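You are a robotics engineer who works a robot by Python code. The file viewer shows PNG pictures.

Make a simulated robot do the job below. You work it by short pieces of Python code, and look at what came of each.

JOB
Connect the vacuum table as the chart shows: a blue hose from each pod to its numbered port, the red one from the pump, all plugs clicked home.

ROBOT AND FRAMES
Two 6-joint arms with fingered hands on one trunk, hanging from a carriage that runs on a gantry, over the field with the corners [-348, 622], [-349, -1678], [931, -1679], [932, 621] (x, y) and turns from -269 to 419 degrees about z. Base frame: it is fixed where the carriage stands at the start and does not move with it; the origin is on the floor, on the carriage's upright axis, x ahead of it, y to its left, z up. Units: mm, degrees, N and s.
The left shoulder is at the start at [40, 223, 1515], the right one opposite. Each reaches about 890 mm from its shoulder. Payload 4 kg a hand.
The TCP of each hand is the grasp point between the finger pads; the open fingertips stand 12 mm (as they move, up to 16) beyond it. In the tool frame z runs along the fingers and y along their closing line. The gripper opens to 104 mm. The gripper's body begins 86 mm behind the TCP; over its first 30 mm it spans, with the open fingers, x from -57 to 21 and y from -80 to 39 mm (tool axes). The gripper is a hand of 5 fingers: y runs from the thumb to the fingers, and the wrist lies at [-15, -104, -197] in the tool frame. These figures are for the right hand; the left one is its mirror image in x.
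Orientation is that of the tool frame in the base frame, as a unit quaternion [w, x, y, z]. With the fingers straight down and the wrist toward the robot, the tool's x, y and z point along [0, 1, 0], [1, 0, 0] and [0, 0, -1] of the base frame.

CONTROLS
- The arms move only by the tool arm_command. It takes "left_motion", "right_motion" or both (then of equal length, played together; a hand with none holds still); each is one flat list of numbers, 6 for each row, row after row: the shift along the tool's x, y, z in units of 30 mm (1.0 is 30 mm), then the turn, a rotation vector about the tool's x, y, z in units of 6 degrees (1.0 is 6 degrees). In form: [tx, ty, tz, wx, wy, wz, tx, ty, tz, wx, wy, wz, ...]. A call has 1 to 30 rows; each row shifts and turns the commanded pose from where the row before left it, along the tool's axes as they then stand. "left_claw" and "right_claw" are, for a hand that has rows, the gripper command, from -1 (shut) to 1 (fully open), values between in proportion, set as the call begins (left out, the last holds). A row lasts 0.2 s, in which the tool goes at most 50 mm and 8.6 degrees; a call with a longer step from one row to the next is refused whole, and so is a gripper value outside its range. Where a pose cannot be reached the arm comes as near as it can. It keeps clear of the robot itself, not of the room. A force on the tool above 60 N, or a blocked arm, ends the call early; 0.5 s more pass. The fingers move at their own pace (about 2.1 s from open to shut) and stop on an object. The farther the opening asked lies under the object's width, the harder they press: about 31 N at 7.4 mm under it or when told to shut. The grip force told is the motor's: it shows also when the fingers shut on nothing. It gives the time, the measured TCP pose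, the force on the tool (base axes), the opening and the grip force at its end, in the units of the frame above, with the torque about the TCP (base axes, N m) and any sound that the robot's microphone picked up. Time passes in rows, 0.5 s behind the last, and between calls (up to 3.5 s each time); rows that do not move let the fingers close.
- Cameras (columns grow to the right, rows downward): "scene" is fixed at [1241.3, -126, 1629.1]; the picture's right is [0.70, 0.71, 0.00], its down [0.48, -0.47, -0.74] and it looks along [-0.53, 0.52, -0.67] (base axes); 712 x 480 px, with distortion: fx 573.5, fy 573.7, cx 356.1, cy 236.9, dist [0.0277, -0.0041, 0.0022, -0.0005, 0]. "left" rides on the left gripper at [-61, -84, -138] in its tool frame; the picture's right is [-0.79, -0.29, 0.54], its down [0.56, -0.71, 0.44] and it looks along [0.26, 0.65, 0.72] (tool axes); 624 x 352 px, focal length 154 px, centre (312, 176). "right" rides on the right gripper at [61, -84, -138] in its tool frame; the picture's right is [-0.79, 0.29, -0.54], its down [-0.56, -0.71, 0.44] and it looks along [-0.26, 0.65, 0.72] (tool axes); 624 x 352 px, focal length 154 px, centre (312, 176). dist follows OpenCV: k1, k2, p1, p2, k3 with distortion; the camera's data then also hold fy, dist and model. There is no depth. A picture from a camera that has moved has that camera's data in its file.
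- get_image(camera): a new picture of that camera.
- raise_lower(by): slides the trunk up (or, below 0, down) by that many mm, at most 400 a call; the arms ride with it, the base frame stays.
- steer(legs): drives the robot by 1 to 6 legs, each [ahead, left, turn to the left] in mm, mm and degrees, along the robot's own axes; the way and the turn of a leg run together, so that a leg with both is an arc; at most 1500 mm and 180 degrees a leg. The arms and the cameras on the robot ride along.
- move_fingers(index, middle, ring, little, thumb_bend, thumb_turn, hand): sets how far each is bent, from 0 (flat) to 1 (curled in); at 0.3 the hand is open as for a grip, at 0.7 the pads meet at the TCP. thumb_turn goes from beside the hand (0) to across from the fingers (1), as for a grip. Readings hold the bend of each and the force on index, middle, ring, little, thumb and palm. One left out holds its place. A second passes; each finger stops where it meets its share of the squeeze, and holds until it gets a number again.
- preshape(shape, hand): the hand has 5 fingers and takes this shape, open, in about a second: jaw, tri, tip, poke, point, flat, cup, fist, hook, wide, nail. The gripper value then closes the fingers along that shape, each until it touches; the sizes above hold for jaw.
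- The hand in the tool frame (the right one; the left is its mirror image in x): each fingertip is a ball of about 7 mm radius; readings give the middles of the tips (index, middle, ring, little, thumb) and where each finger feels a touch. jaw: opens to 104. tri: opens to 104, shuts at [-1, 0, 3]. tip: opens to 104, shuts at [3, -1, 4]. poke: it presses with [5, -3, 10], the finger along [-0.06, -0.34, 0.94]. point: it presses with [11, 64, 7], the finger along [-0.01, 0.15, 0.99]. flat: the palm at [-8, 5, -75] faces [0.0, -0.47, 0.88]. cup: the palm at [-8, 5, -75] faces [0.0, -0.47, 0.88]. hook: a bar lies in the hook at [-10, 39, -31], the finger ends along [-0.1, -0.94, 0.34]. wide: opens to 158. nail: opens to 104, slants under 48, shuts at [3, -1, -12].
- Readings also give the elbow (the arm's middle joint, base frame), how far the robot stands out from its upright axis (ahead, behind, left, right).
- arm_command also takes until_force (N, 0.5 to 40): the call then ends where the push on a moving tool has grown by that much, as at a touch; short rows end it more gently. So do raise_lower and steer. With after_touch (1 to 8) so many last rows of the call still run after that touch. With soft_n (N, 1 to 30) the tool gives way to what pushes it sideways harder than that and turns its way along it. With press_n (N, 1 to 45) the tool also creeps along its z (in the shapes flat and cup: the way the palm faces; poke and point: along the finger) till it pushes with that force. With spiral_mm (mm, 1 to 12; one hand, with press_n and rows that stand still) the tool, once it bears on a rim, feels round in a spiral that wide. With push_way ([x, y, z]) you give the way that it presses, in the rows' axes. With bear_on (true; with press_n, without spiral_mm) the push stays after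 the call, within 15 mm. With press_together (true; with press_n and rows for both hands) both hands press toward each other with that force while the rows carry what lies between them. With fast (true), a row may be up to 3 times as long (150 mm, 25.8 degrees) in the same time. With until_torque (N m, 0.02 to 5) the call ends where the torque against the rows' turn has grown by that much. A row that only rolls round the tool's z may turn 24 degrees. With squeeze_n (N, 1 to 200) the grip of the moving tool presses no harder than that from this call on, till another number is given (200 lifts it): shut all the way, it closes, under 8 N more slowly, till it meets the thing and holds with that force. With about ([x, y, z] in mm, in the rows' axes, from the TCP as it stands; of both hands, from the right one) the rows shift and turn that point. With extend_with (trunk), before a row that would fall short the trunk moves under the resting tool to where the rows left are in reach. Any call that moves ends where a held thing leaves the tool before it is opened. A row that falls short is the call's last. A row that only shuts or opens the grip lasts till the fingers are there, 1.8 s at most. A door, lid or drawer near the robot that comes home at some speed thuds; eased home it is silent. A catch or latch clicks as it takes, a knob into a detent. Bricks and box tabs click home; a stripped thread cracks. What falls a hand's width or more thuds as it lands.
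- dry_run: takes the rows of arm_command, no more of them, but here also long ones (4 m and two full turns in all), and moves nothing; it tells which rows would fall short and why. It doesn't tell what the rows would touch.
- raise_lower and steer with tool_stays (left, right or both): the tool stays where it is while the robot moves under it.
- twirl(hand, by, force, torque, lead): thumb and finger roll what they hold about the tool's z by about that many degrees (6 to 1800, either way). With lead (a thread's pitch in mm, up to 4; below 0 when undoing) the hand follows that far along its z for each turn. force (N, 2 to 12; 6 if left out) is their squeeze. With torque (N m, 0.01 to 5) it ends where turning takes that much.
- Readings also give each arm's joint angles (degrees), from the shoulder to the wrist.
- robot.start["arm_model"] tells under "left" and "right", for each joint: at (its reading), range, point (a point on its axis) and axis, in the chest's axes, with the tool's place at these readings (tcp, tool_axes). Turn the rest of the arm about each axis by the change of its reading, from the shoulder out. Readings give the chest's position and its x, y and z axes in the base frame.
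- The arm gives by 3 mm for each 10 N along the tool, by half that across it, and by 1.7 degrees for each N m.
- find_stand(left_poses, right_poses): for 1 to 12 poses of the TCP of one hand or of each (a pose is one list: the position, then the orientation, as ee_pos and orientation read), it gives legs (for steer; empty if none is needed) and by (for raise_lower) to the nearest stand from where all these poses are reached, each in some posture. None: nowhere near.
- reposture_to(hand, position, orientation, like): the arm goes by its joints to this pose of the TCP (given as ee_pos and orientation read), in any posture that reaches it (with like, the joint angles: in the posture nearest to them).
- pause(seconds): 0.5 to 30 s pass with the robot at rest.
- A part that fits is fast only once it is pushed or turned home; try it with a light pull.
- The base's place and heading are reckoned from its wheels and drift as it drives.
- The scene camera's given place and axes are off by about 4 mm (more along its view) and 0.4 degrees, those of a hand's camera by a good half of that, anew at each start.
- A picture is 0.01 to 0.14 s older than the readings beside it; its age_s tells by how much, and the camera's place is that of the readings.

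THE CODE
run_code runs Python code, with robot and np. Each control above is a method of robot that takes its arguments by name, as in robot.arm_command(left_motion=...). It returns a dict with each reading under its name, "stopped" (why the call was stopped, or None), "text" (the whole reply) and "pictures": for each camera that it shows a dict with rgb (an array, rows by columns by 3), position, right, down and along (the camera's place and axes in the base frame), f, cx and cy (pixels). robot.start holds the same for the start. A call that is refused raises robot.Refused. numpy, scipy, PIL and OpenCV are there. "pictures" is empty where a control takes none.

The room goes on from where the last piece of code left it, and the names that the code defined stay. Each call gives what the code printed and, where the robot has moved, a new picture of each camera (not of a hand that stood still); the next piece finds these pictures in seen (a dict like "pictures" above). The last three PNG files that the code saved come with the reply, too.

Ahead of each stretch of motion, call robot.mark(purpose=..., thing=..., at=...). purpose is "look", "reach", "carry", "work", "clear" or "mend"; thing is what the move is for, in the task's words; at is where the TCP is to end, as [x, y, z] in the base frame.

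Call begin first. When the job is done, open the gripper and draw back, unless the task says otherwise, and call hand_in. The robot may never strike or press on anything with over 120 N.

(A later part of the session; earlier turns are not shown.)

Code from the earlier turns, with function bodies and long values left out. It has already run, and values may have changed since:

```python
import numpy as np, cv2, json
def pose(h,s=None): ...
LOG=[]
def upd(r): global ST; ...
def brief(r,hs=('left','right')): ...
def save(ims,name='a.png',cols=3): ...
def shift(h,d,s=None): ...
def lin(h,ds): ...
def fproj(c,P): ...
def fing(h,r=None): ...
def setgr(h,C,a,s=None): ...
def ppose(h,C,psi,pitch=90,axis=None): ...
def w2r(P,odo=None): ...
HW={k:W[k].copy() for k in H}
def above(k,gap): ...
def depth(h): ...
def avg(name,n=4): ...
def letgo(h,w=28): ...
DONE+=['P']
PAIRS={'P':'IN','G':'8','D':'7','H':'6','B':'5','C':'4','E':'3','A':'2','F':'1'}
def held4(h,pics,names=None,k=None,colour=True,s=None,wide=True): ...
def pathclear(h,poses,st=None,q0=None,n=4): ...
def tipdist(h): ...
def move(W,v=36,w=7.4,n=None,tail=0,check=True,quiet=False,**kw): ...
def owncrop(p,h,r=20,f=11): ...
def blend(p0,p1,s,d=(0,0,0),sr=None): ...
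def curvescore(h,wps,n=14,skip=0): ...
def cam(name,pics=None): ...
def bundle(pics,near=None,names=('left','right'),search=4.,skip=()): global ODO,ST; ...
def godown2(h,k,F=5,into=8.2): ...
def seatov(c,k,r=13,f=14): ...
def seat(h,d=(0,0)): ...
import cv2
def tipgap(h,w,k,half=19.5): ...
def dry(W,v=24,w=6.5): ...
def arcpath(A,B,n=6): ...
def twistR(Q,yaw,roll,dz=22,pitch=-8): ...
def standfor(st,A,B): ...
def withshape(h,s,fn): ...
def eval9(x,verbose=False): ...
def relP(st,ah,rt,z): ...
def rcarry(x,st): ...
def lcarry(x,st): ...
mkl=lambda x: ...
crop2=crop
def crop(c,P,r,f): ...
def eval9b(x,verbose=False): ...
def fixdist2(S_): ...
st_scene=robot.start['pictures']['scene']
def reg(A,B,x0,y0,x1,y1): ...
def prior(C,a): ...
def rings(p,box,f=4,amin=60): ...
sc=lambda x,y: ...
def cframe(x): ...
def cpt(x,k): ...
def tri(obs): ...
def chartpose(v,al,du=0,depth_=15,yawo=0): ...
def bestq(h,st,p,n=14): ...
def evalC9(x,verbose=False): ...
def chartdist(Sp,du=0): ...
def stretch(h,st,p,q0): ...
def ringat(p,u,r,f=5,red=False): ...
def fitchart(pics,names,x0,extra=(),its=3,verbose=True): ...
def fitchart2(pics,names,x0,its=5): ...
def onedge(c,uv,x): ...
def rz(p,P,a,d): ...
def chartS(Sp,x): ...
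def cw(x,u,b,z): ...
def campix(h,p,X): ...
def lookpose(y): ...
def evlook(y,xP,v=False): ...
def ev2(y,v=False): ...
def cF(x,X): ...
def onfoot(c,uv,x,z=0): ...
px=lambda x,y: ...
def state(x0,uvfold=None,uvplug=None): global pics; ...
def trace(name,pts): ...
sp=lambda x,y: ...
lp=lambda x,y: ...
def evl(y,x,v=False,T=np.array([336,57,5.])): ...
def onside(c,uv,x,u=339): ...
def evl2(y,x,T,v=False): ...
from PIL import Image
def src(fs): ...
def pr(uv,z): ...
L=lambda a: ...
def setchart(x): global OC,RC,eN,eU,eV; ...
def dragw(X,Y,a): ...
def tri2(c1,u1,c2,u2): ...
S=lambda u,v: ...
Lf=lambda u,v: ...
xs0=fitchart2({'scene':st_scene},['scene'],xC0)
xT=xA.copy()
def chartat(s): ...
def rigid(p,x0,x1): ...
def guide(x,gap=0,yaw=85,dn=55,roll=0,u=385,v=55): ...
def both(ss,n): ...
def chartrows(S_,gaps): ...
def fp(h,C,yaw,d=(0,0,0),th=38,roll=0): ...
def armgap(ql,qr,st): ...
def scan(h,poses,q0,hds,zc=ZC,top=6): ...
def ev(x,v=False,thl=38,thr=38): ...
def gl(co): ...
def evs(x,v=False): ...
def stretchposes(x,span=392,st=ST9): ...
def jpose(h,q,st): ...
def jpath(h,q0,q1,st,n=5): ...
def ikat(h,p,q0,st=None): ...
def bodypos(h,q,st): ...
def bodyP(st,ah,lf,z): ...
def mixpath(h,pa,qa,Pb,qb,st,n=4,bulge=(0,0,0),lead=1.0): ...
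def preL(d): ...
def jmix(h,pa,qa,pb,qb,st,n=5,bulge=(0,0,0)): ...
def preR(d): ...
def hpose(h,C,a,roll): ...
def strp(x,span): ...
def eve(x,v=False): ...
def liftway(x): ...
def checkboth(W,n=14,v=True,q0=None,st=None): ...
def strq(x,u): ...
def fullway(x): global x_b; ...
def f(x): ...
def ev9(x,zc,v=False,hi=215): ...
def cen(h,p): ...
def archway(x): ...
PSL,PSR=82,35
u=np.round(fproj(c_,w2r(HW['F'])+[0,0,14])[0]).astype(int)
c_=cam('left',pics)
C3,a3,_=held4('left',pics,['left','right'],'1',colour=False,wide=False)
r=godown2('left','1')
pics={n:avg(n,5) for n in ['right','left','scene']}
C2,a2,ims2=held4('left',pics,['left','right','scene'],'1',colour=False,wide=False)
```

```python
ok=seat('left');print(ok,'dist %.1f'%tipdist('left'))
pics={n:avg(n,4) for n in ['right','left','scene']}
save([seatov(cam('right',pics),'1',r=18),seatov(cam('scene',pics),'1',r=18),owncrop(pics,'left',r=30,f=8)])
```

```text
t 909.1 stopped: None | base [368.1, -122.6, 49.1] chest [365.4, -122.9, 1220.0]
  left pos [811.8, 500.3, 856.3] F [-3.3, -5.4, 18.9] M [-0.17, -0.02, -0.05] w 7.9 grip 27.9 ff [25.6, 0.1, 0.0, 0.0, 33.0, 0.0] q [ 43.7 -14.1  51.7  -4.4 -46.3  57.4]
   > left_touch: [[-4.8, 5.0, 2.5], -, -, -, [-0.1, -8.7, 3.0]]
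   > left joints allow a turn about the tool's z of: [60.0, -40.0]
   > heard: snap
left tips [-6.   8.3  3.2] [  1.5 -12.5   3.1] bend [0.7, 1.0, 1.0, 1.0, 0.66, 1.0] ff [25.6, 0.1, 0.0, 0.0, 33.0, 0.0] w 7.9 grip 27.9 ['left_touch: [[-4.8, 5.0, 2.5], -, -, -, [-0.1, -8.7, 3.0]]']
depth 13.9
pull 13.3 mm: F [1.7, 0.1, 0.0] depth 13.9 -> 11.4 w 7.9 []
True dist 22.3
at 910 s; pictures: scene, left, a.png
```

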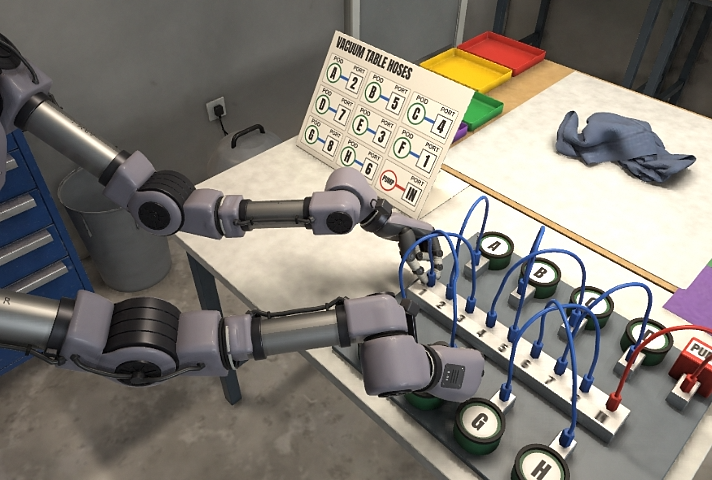

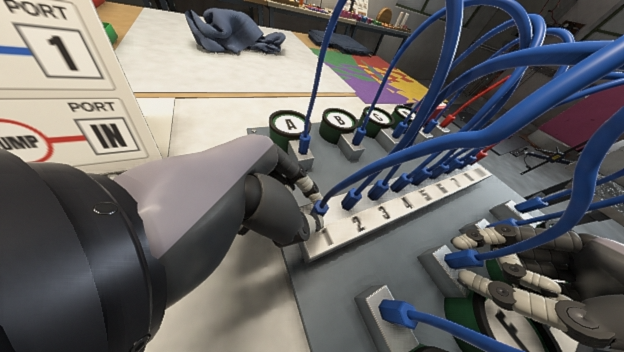

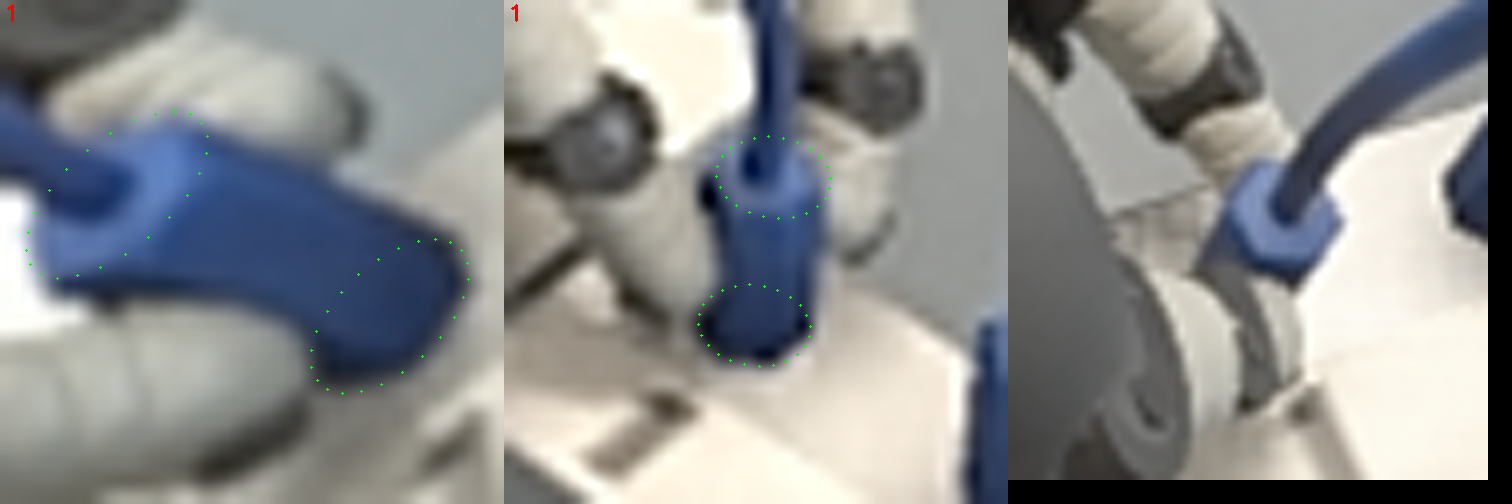

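```python
r=upd(robot.arm_command(left_motion=lin('left',[(0,0,1.2)]*3+[(0,0,0)]*2)));brief(r,['left'])
pics2={n:avg(n,4) for n in ['right','scene']}
u=np.round(fproj(cam('right',pics2),w2r(HW['1'])+[0,0,10])[0]).astype(int)
save([crop2(pics['right'],u[0]-20,u[1]-20,u[0]+20,u[1]+20,12),crop2(pics2['right'],u[0]-20,u[1]-20,u[0]+20,u[1]+20,12),seatov(cam('scene',pics2),'1',r=17)])
```

```text
t 911.5 stopped: None | base [368.1, -122.6, 49.1] chest [365.2, -123.5, 1219.8]
  left pos [811.3, 496.2, 859.3] F [3.5, 0.9, -5.0] M [-0.06, 0.04, 0.02] w 6.4 grip 28.2 ff [26.2, 0.0, 0.0, 0.0, 24.7, 0.0] q [ 44.  -14.4  52.3  -5.2 -48.1  57.8]
   > left_touch: [[-5.0, 6.1, 3.0], -, -, -, [1.6, -6.6, 2.1]]
   > left joints allow a turn about the tool's z of: [70.0, -50.0]
at 912 s; pictures: scene, a.png
```

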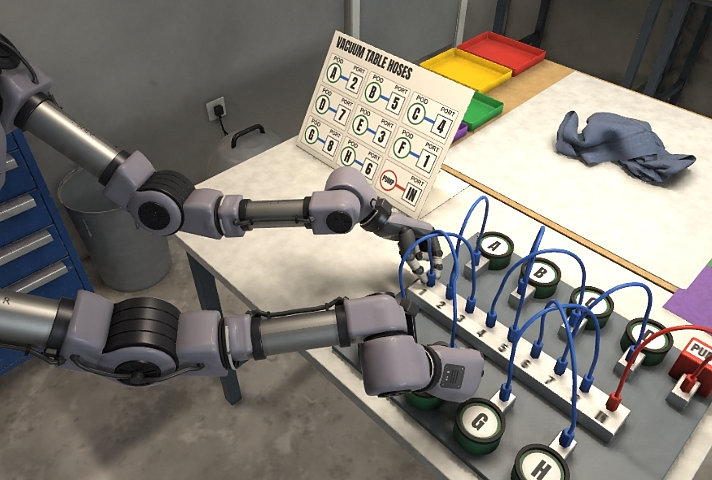

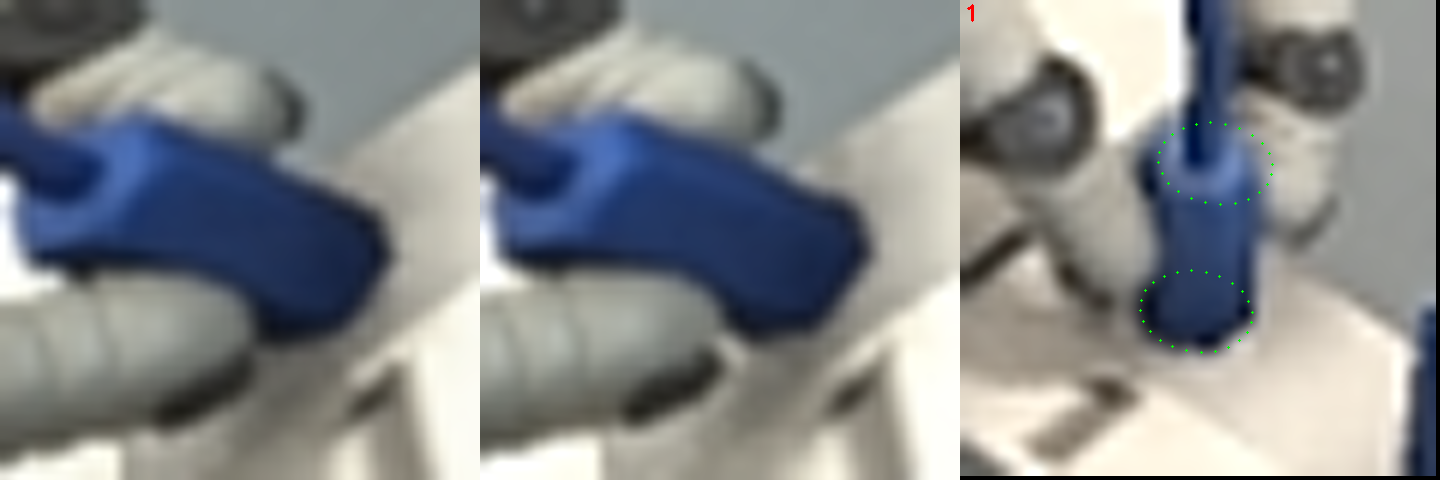

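```python
DONE.append('1');PAIRS['F']='1' if '1' not in PAIRS else PAIRS.get('F','1');print(PAIRS)
robot.mark(purpose='clear',thing='blue hose plugs in port 1 and pod F',at=[float(x) for x in pose('left')[0]+[-130,-30,170]])
oL=letgo('left',23)
o_=pose('right')[1]@np.array([0,0,-1.]);o_[2]=0;oR=o_/np.linalg.norm(o_);print(oL,oR)
W={'left':[shift('left',oL*13+[0,0,15]),shift('left',oL*55+[0,-5,65]),shift('left',oL*135+[0,-35,175])],
   'right':[shift('right',oR*13+[0,0,15]),shift('right',oR*45+[-6,-18,65]),shift('right',oR*90+[-25,-95,175])]}
for h,k in(('left','1'),('right','F')):
    cs_=curvescore(h,W[h],16);print(h,np.round(cs_[:4],1));pathclear(h,[pose(h)]+W[h]);tipgap(h,W[h],k)
print(dry(W))
```

```text
{'P': 'IN', 'G': '8', 'D': '7', 'H': '6', 'B': '5', 'C': '4', 'E': '3', 'A': '2', 'F': '1'}
open 26.2 913.4
[-1.   0.3  0. ] [ 0.7 -0.7  0. ]
left [  7.5  11.5   6.5 153.7]
 path left margin 7.4 arches [11, 10, 10, 11, 13, 17, 25, 32, 42, 61, 84, 109, 136] fixed [4, 5, 5, 6, 8, 19, 33, 48, 64, 95, 114, 113, 114] chart 154
[[ 7.  8.  9. 11. 13. 19. 21. 24. 27. 30. 32. 35. 38.]
 [24. 30. 32. 34. 36. 39. 41. 44. 47. 49. 52. 55. 58.]
 [ 4.  5.  7.  9. 11. 19. 21. 25. 28. 31. 34. 38. 41.]
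 [19. 26. 28. 31. 34. 37. 40. 43. 47. 50. 53. 56. 60.]]
right [  8.3  10.5   5.5 394.7]
 path right margin 8.3 arches [12, 10, 10, 10, 12, 16, 22, 27, 34, 60, 89, 121, 154] fixed [3, 3, 4, 5, 7, 16, 29, 44, 60, 93, 121, 152, 185] chart 383
[[ 7.  8.  9. 11. 12. 18. 20. 23. 26. 28. 31. 35. 38.]
 [23. 25. 32. 34. 36. 38. 40. 43. 45. 48. 50. 53. 56.]
 [ 4.  5.  7.  9. 12. 20. 24. 28. 32. 36. 40. 44. 48.]
 [19. 26. 29. 32. 35. 39. 42. 46. 50. 54. 59. 63. 67.]]
every row is in reach
at 913 s; pictures: scene, left
```

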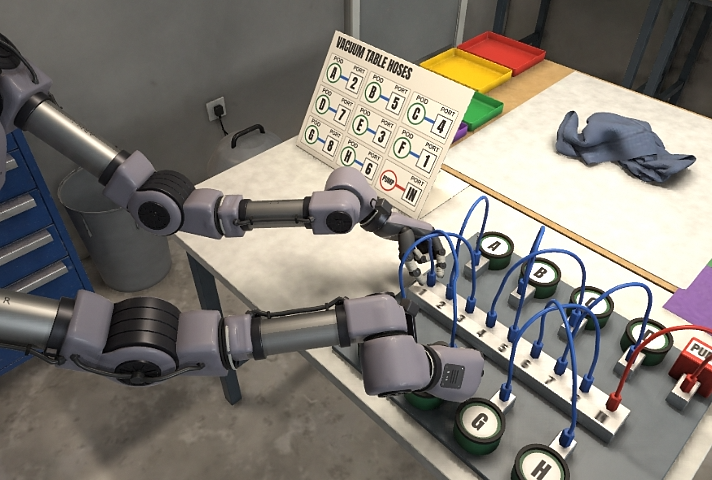

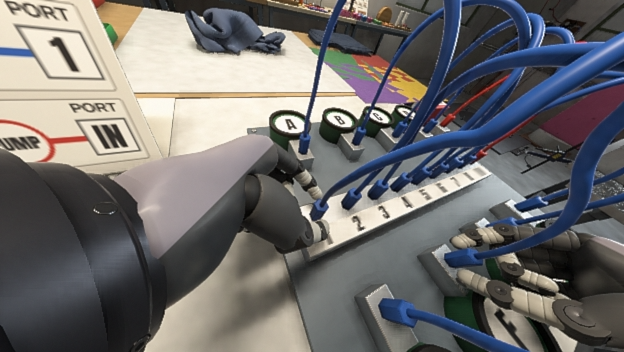

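```python
endL=shift('left',[-230,-60,215]);endR=shift('right',[-50,-255,225])
W1={h:W[h][:2]+[blend(W[h][1],W[h][2],0.6)] for h in W};W2={'left':[W['left'][2],endL],'right':[W['right'][2],endR]}
for h in W: print(h,np.round(curvescore(h,W1[h]+W2[h],16)[:4],1))
print(dry({h:W1[h]+W2[h] for h in W}))
robot.mark(purpose='clear',thing='blue hose plugs in port 1 and pod F',at=[float(x) for x in endR[0]])
r=move(W1,v=16,w=6)
r=move(W2,v=30,w=6,left_claw=1,right_claw=1,tail=2)
pics={n:avg(n,6) for n in ['right','left','scene']}
Image.fromarray(pics['scene']['rgb']).resize((1424,960),Image.LANCZOS).save('s.png')
```

```text
left [  2.   14.4   9.7 153.8]
right [  4.6  14.5   9.8 401. ]
every row is in reach
t 916.5 stopped: None | base [368.0, -122.6, 49.1] chest [365.0, -123.2, 1219.9]
  left pos [708.7, 501.5, 990.3] F [-0.1, -0.5, -1.2] M [-0.02, 0.03, 0.0] w 26.0 grip 0.0 ff [0.0, 0.1, 0.0, 0.0, 0.0, 0.0] q [ 39.1  -8.9  89.2   1.8 -79.7  53.6]
  right pos [980.4, 270.6, 992.4] F [-0.4, 0.9, -0.2] M [-0.02, 0.01, -0.01] w 22.5 grip 0.0 ff [0.1, 0.1, 0.0, 0.0, 0.1, 0.0] q [ 44.3   6.7  82.6  30.6 -83.2  37.7]
   > left joints allow a turn about the tool's z of: [130.0, -100.0]
   > right joints allow a turn about the tool's z of: [90.0, -80.0]
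t 918.7 stopped: None | base [368.1, -122.6, 49.1] chest [365.2, -123.1, 1219.9]
  left pos [582.7, 437.8, 1075.0] F [0.0, 0.4, -0.2] M [0.01, 0.01, 0.03] w 103.9 grip 0.1 ff [0.0, 0.1, 0.0, 0.0, 0.1, 0.0] q [  34.1   -1.1  123.2   10.1 -108.7   58.4]
  right pos [899.5, 133.5, 1080.0] F [-0.3, 1.1, 0.5] M [-0.03, 0.0, -0.01] w 95.4 grip 0.0 ff [0.0, 0.0, 0.0, 0.1, 0.0, 0.1] q [  31.4   24.2  124.5   48.2 -101.1   61.8]
   > left joints allow a turn about the tool's z of: [160.0, -10.0]
   > right joints allow a turn about the tool's z of: [10.0, -130.0]
at 926 s; pictures: scene, right, left, s.png
```

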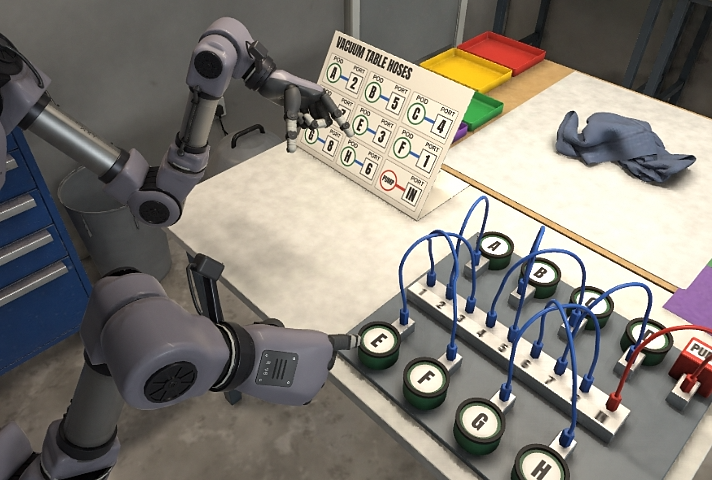

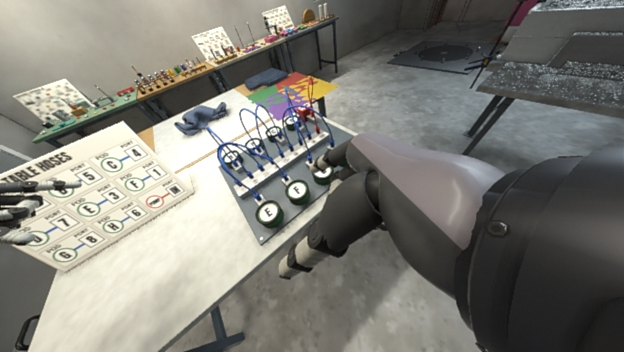

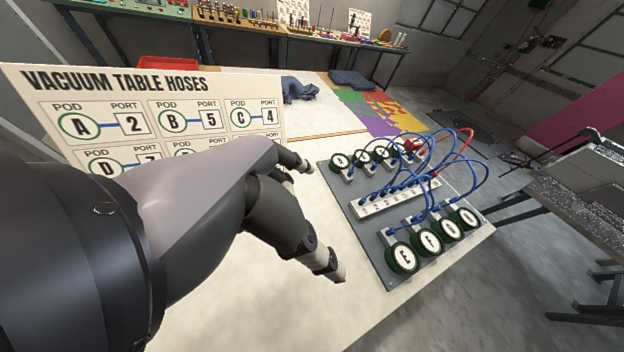

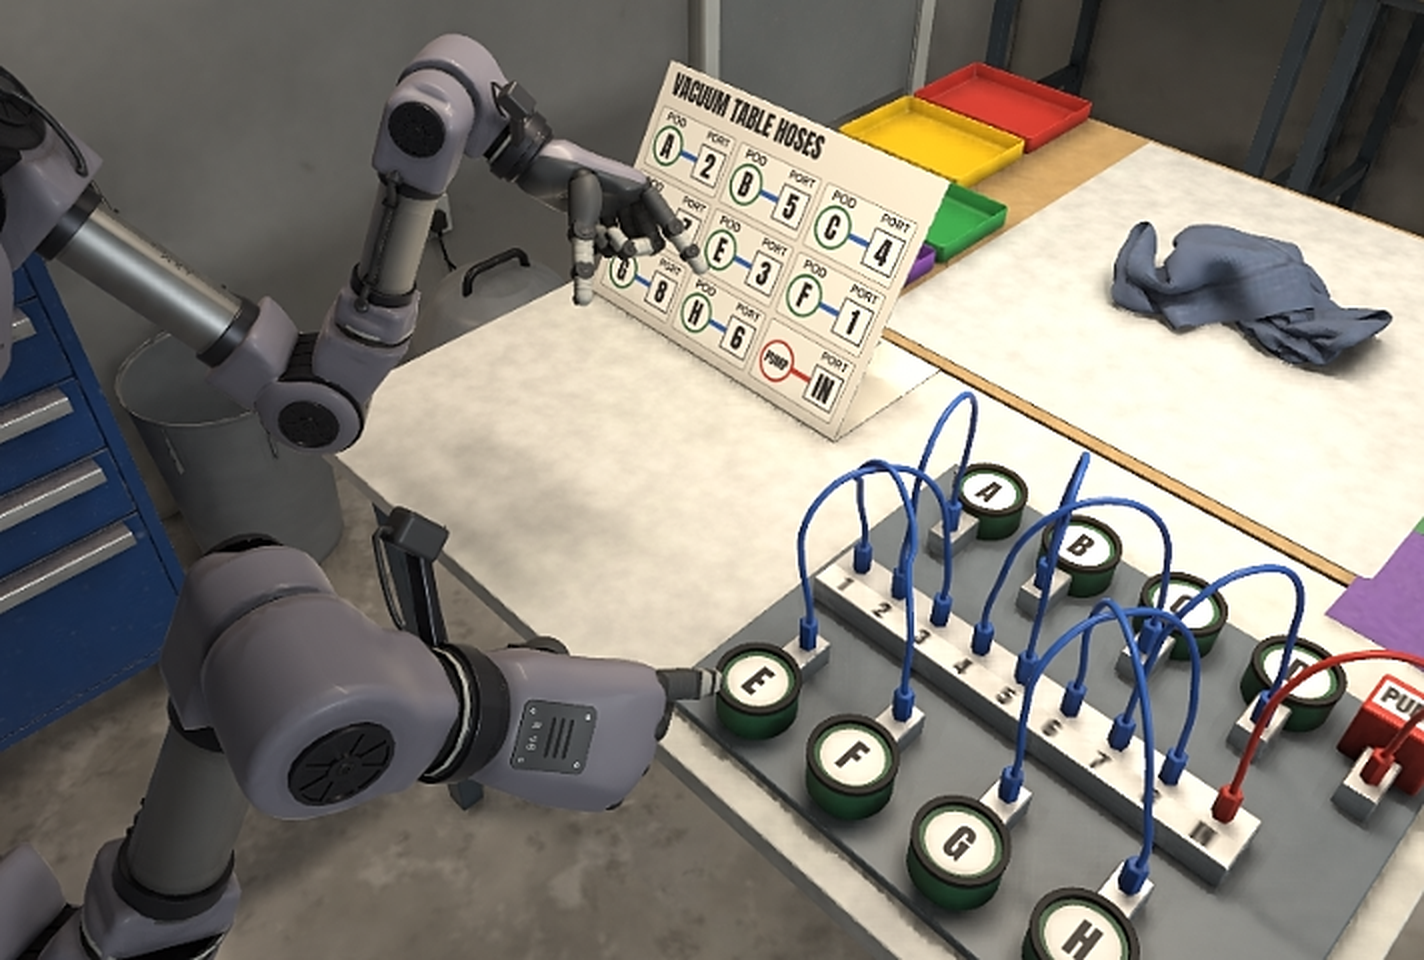

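```python
pics={n:avg(n,12) for n in ['scene','left','right']}
cs=cam('scene',pics)
order=['A','2','B','5','C','4','D','7','E','3','F','1','G','8','H','6','P','IN']
save([cv2.resize(seatov(cs,k,r=17,f=10),(300,300)) for k in order],'a.png',cols=6)
xs=fitchart2(pics,['scene'],xT);print('start',np.round(xs0[:6],1),reg(st_scene,pics['scene'],400,65,480,130))
print([(round(r_['time_s']),l.split('heard:')[1].strip()) for r_ in LOG for l in r_['text'].split('\n') if 'heard:' in l])
print('max force',max(np.linalg.norm(r_[h+'_contact_force']) for r_ in LOG for h in('left','right') if h+'_contact_force' in r_))
d=np.abs(pics['scene']['rgb'].astype('f')-st_scene['rgb'].astype('f')).max(2)
save([st_scene['rgb'],pics['scene']['rgb'],cv2.cvtColor(np.clip(d*3,0,255).astype('uint8'),cv2.COLOR_GRAY2RGB)],'b.png',cols=2)
save([crop2(pics['scene'],370,180,712,480,4)],'c.png')
```

```text
chart [224.3 653.3 801.1  -0.5  60.1   0.1] rms 1.71 BR [645.4 649.6 800.6] sA sB sC sE sF sG sH sP 
start [226.9 654.1 801.9  -1.1  59.9   0. ] ([0.23000000417232513, -0.8199999928474426], 0.96)
[(78, 'snap'), (106, 'snap'), (208, 'snap'), (220, 'snap'), (321, 'snap'), (344, 'snap'), (401, 'snap'), (411, 'snap'), (476, 'snap'), (493, 'snap'), (543, 'snap'), (567, 'snap'), (620, 'snap'), (634, 'snap'), (687, 'snap'), (702, 'snap'), (899, 'snap'), (909, 'snap')]
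max force 28.053163814443458
at 941 s; pictures: a.png, b.png, c.png
```

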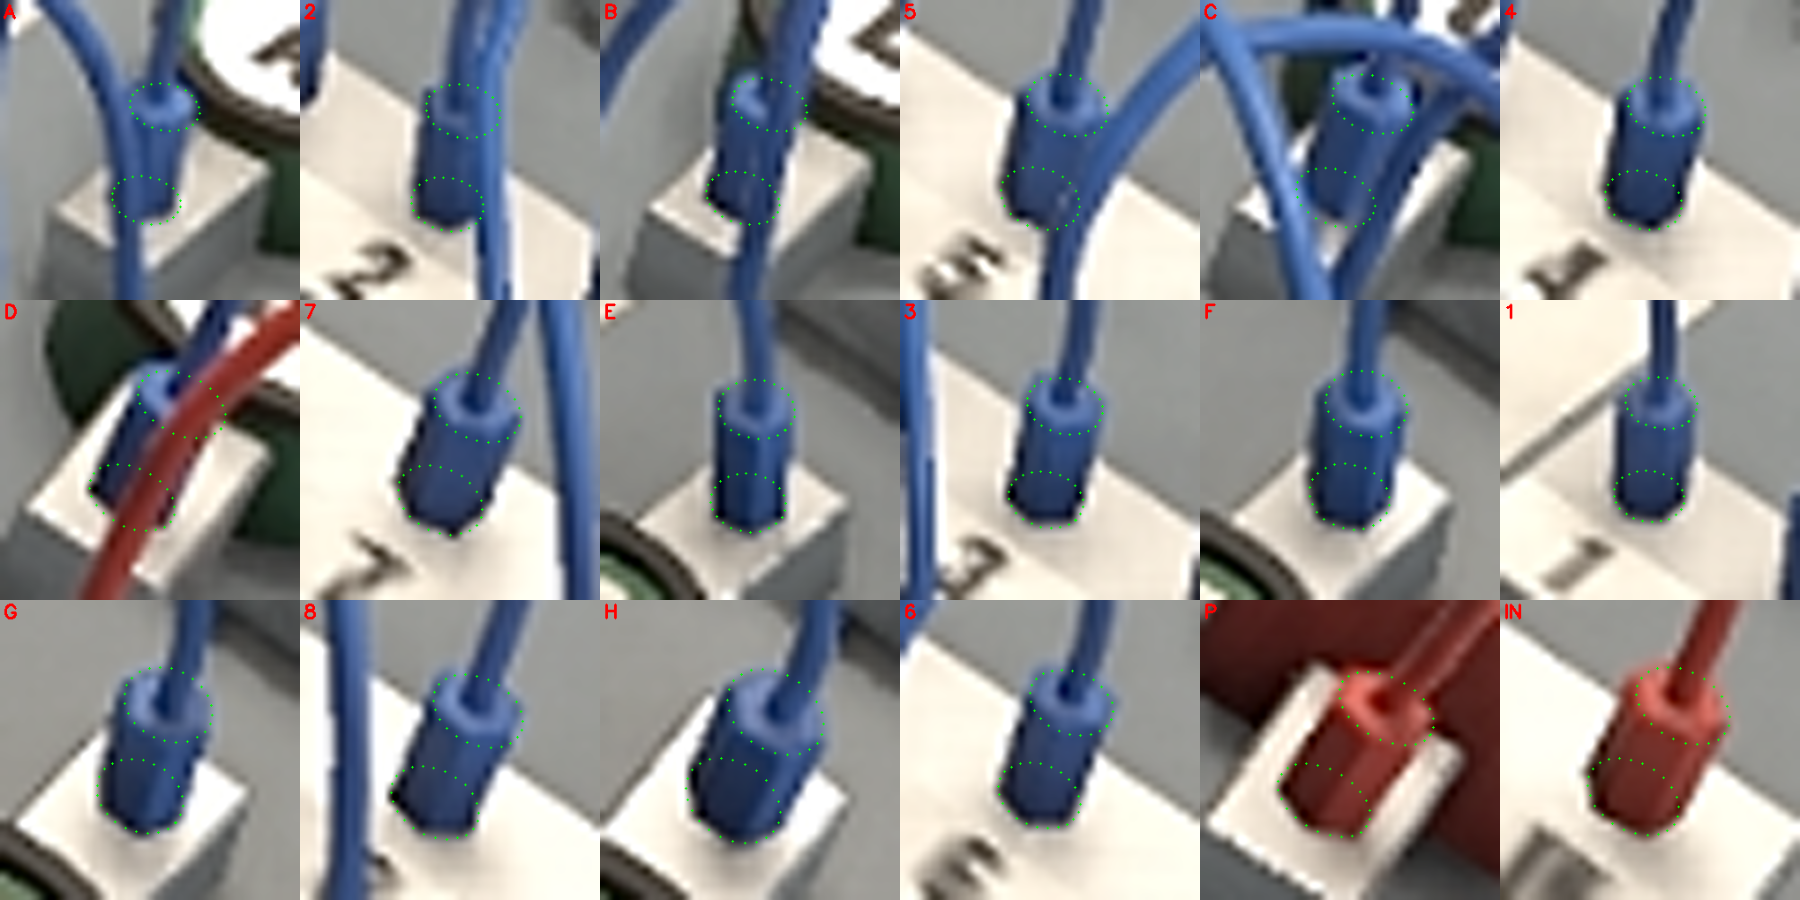

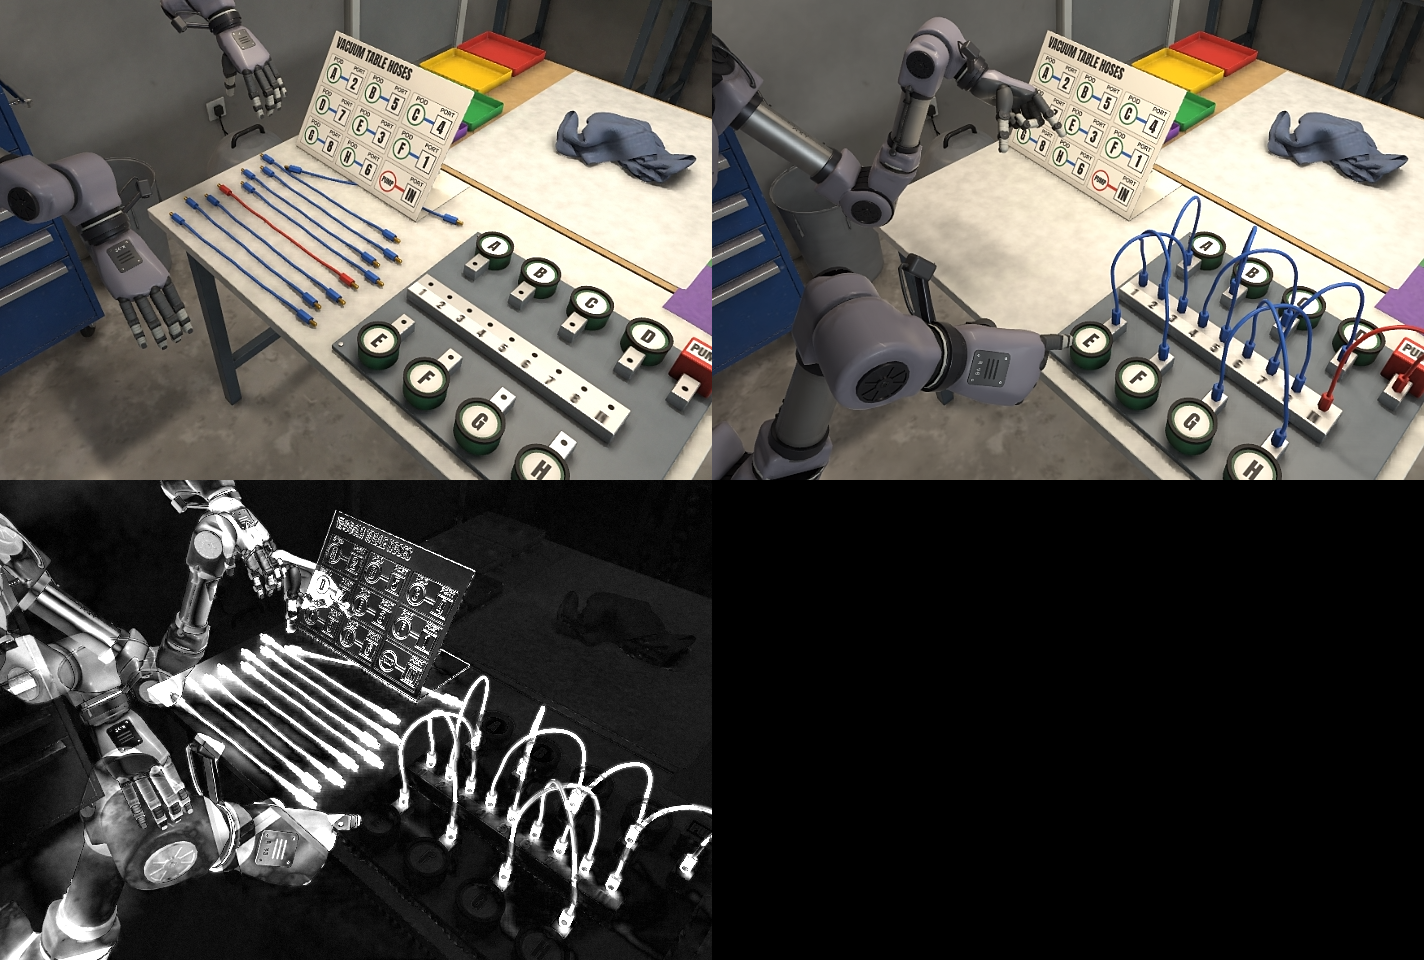

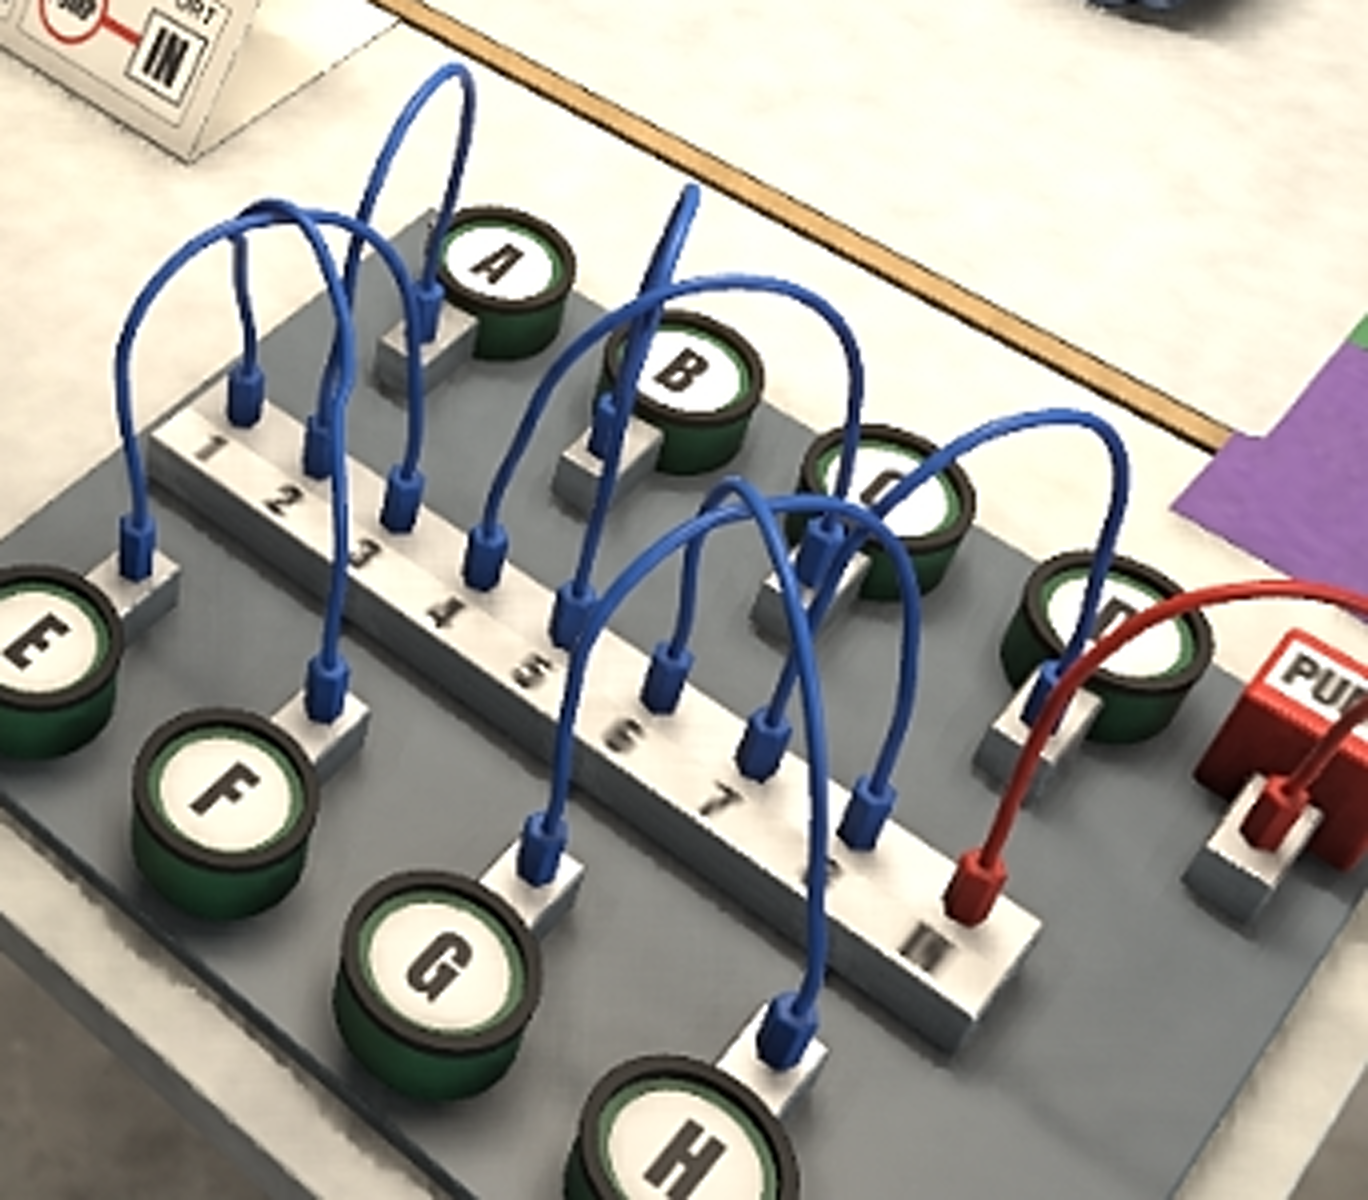

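Request:
hand_in()

```text
Handed in.
```

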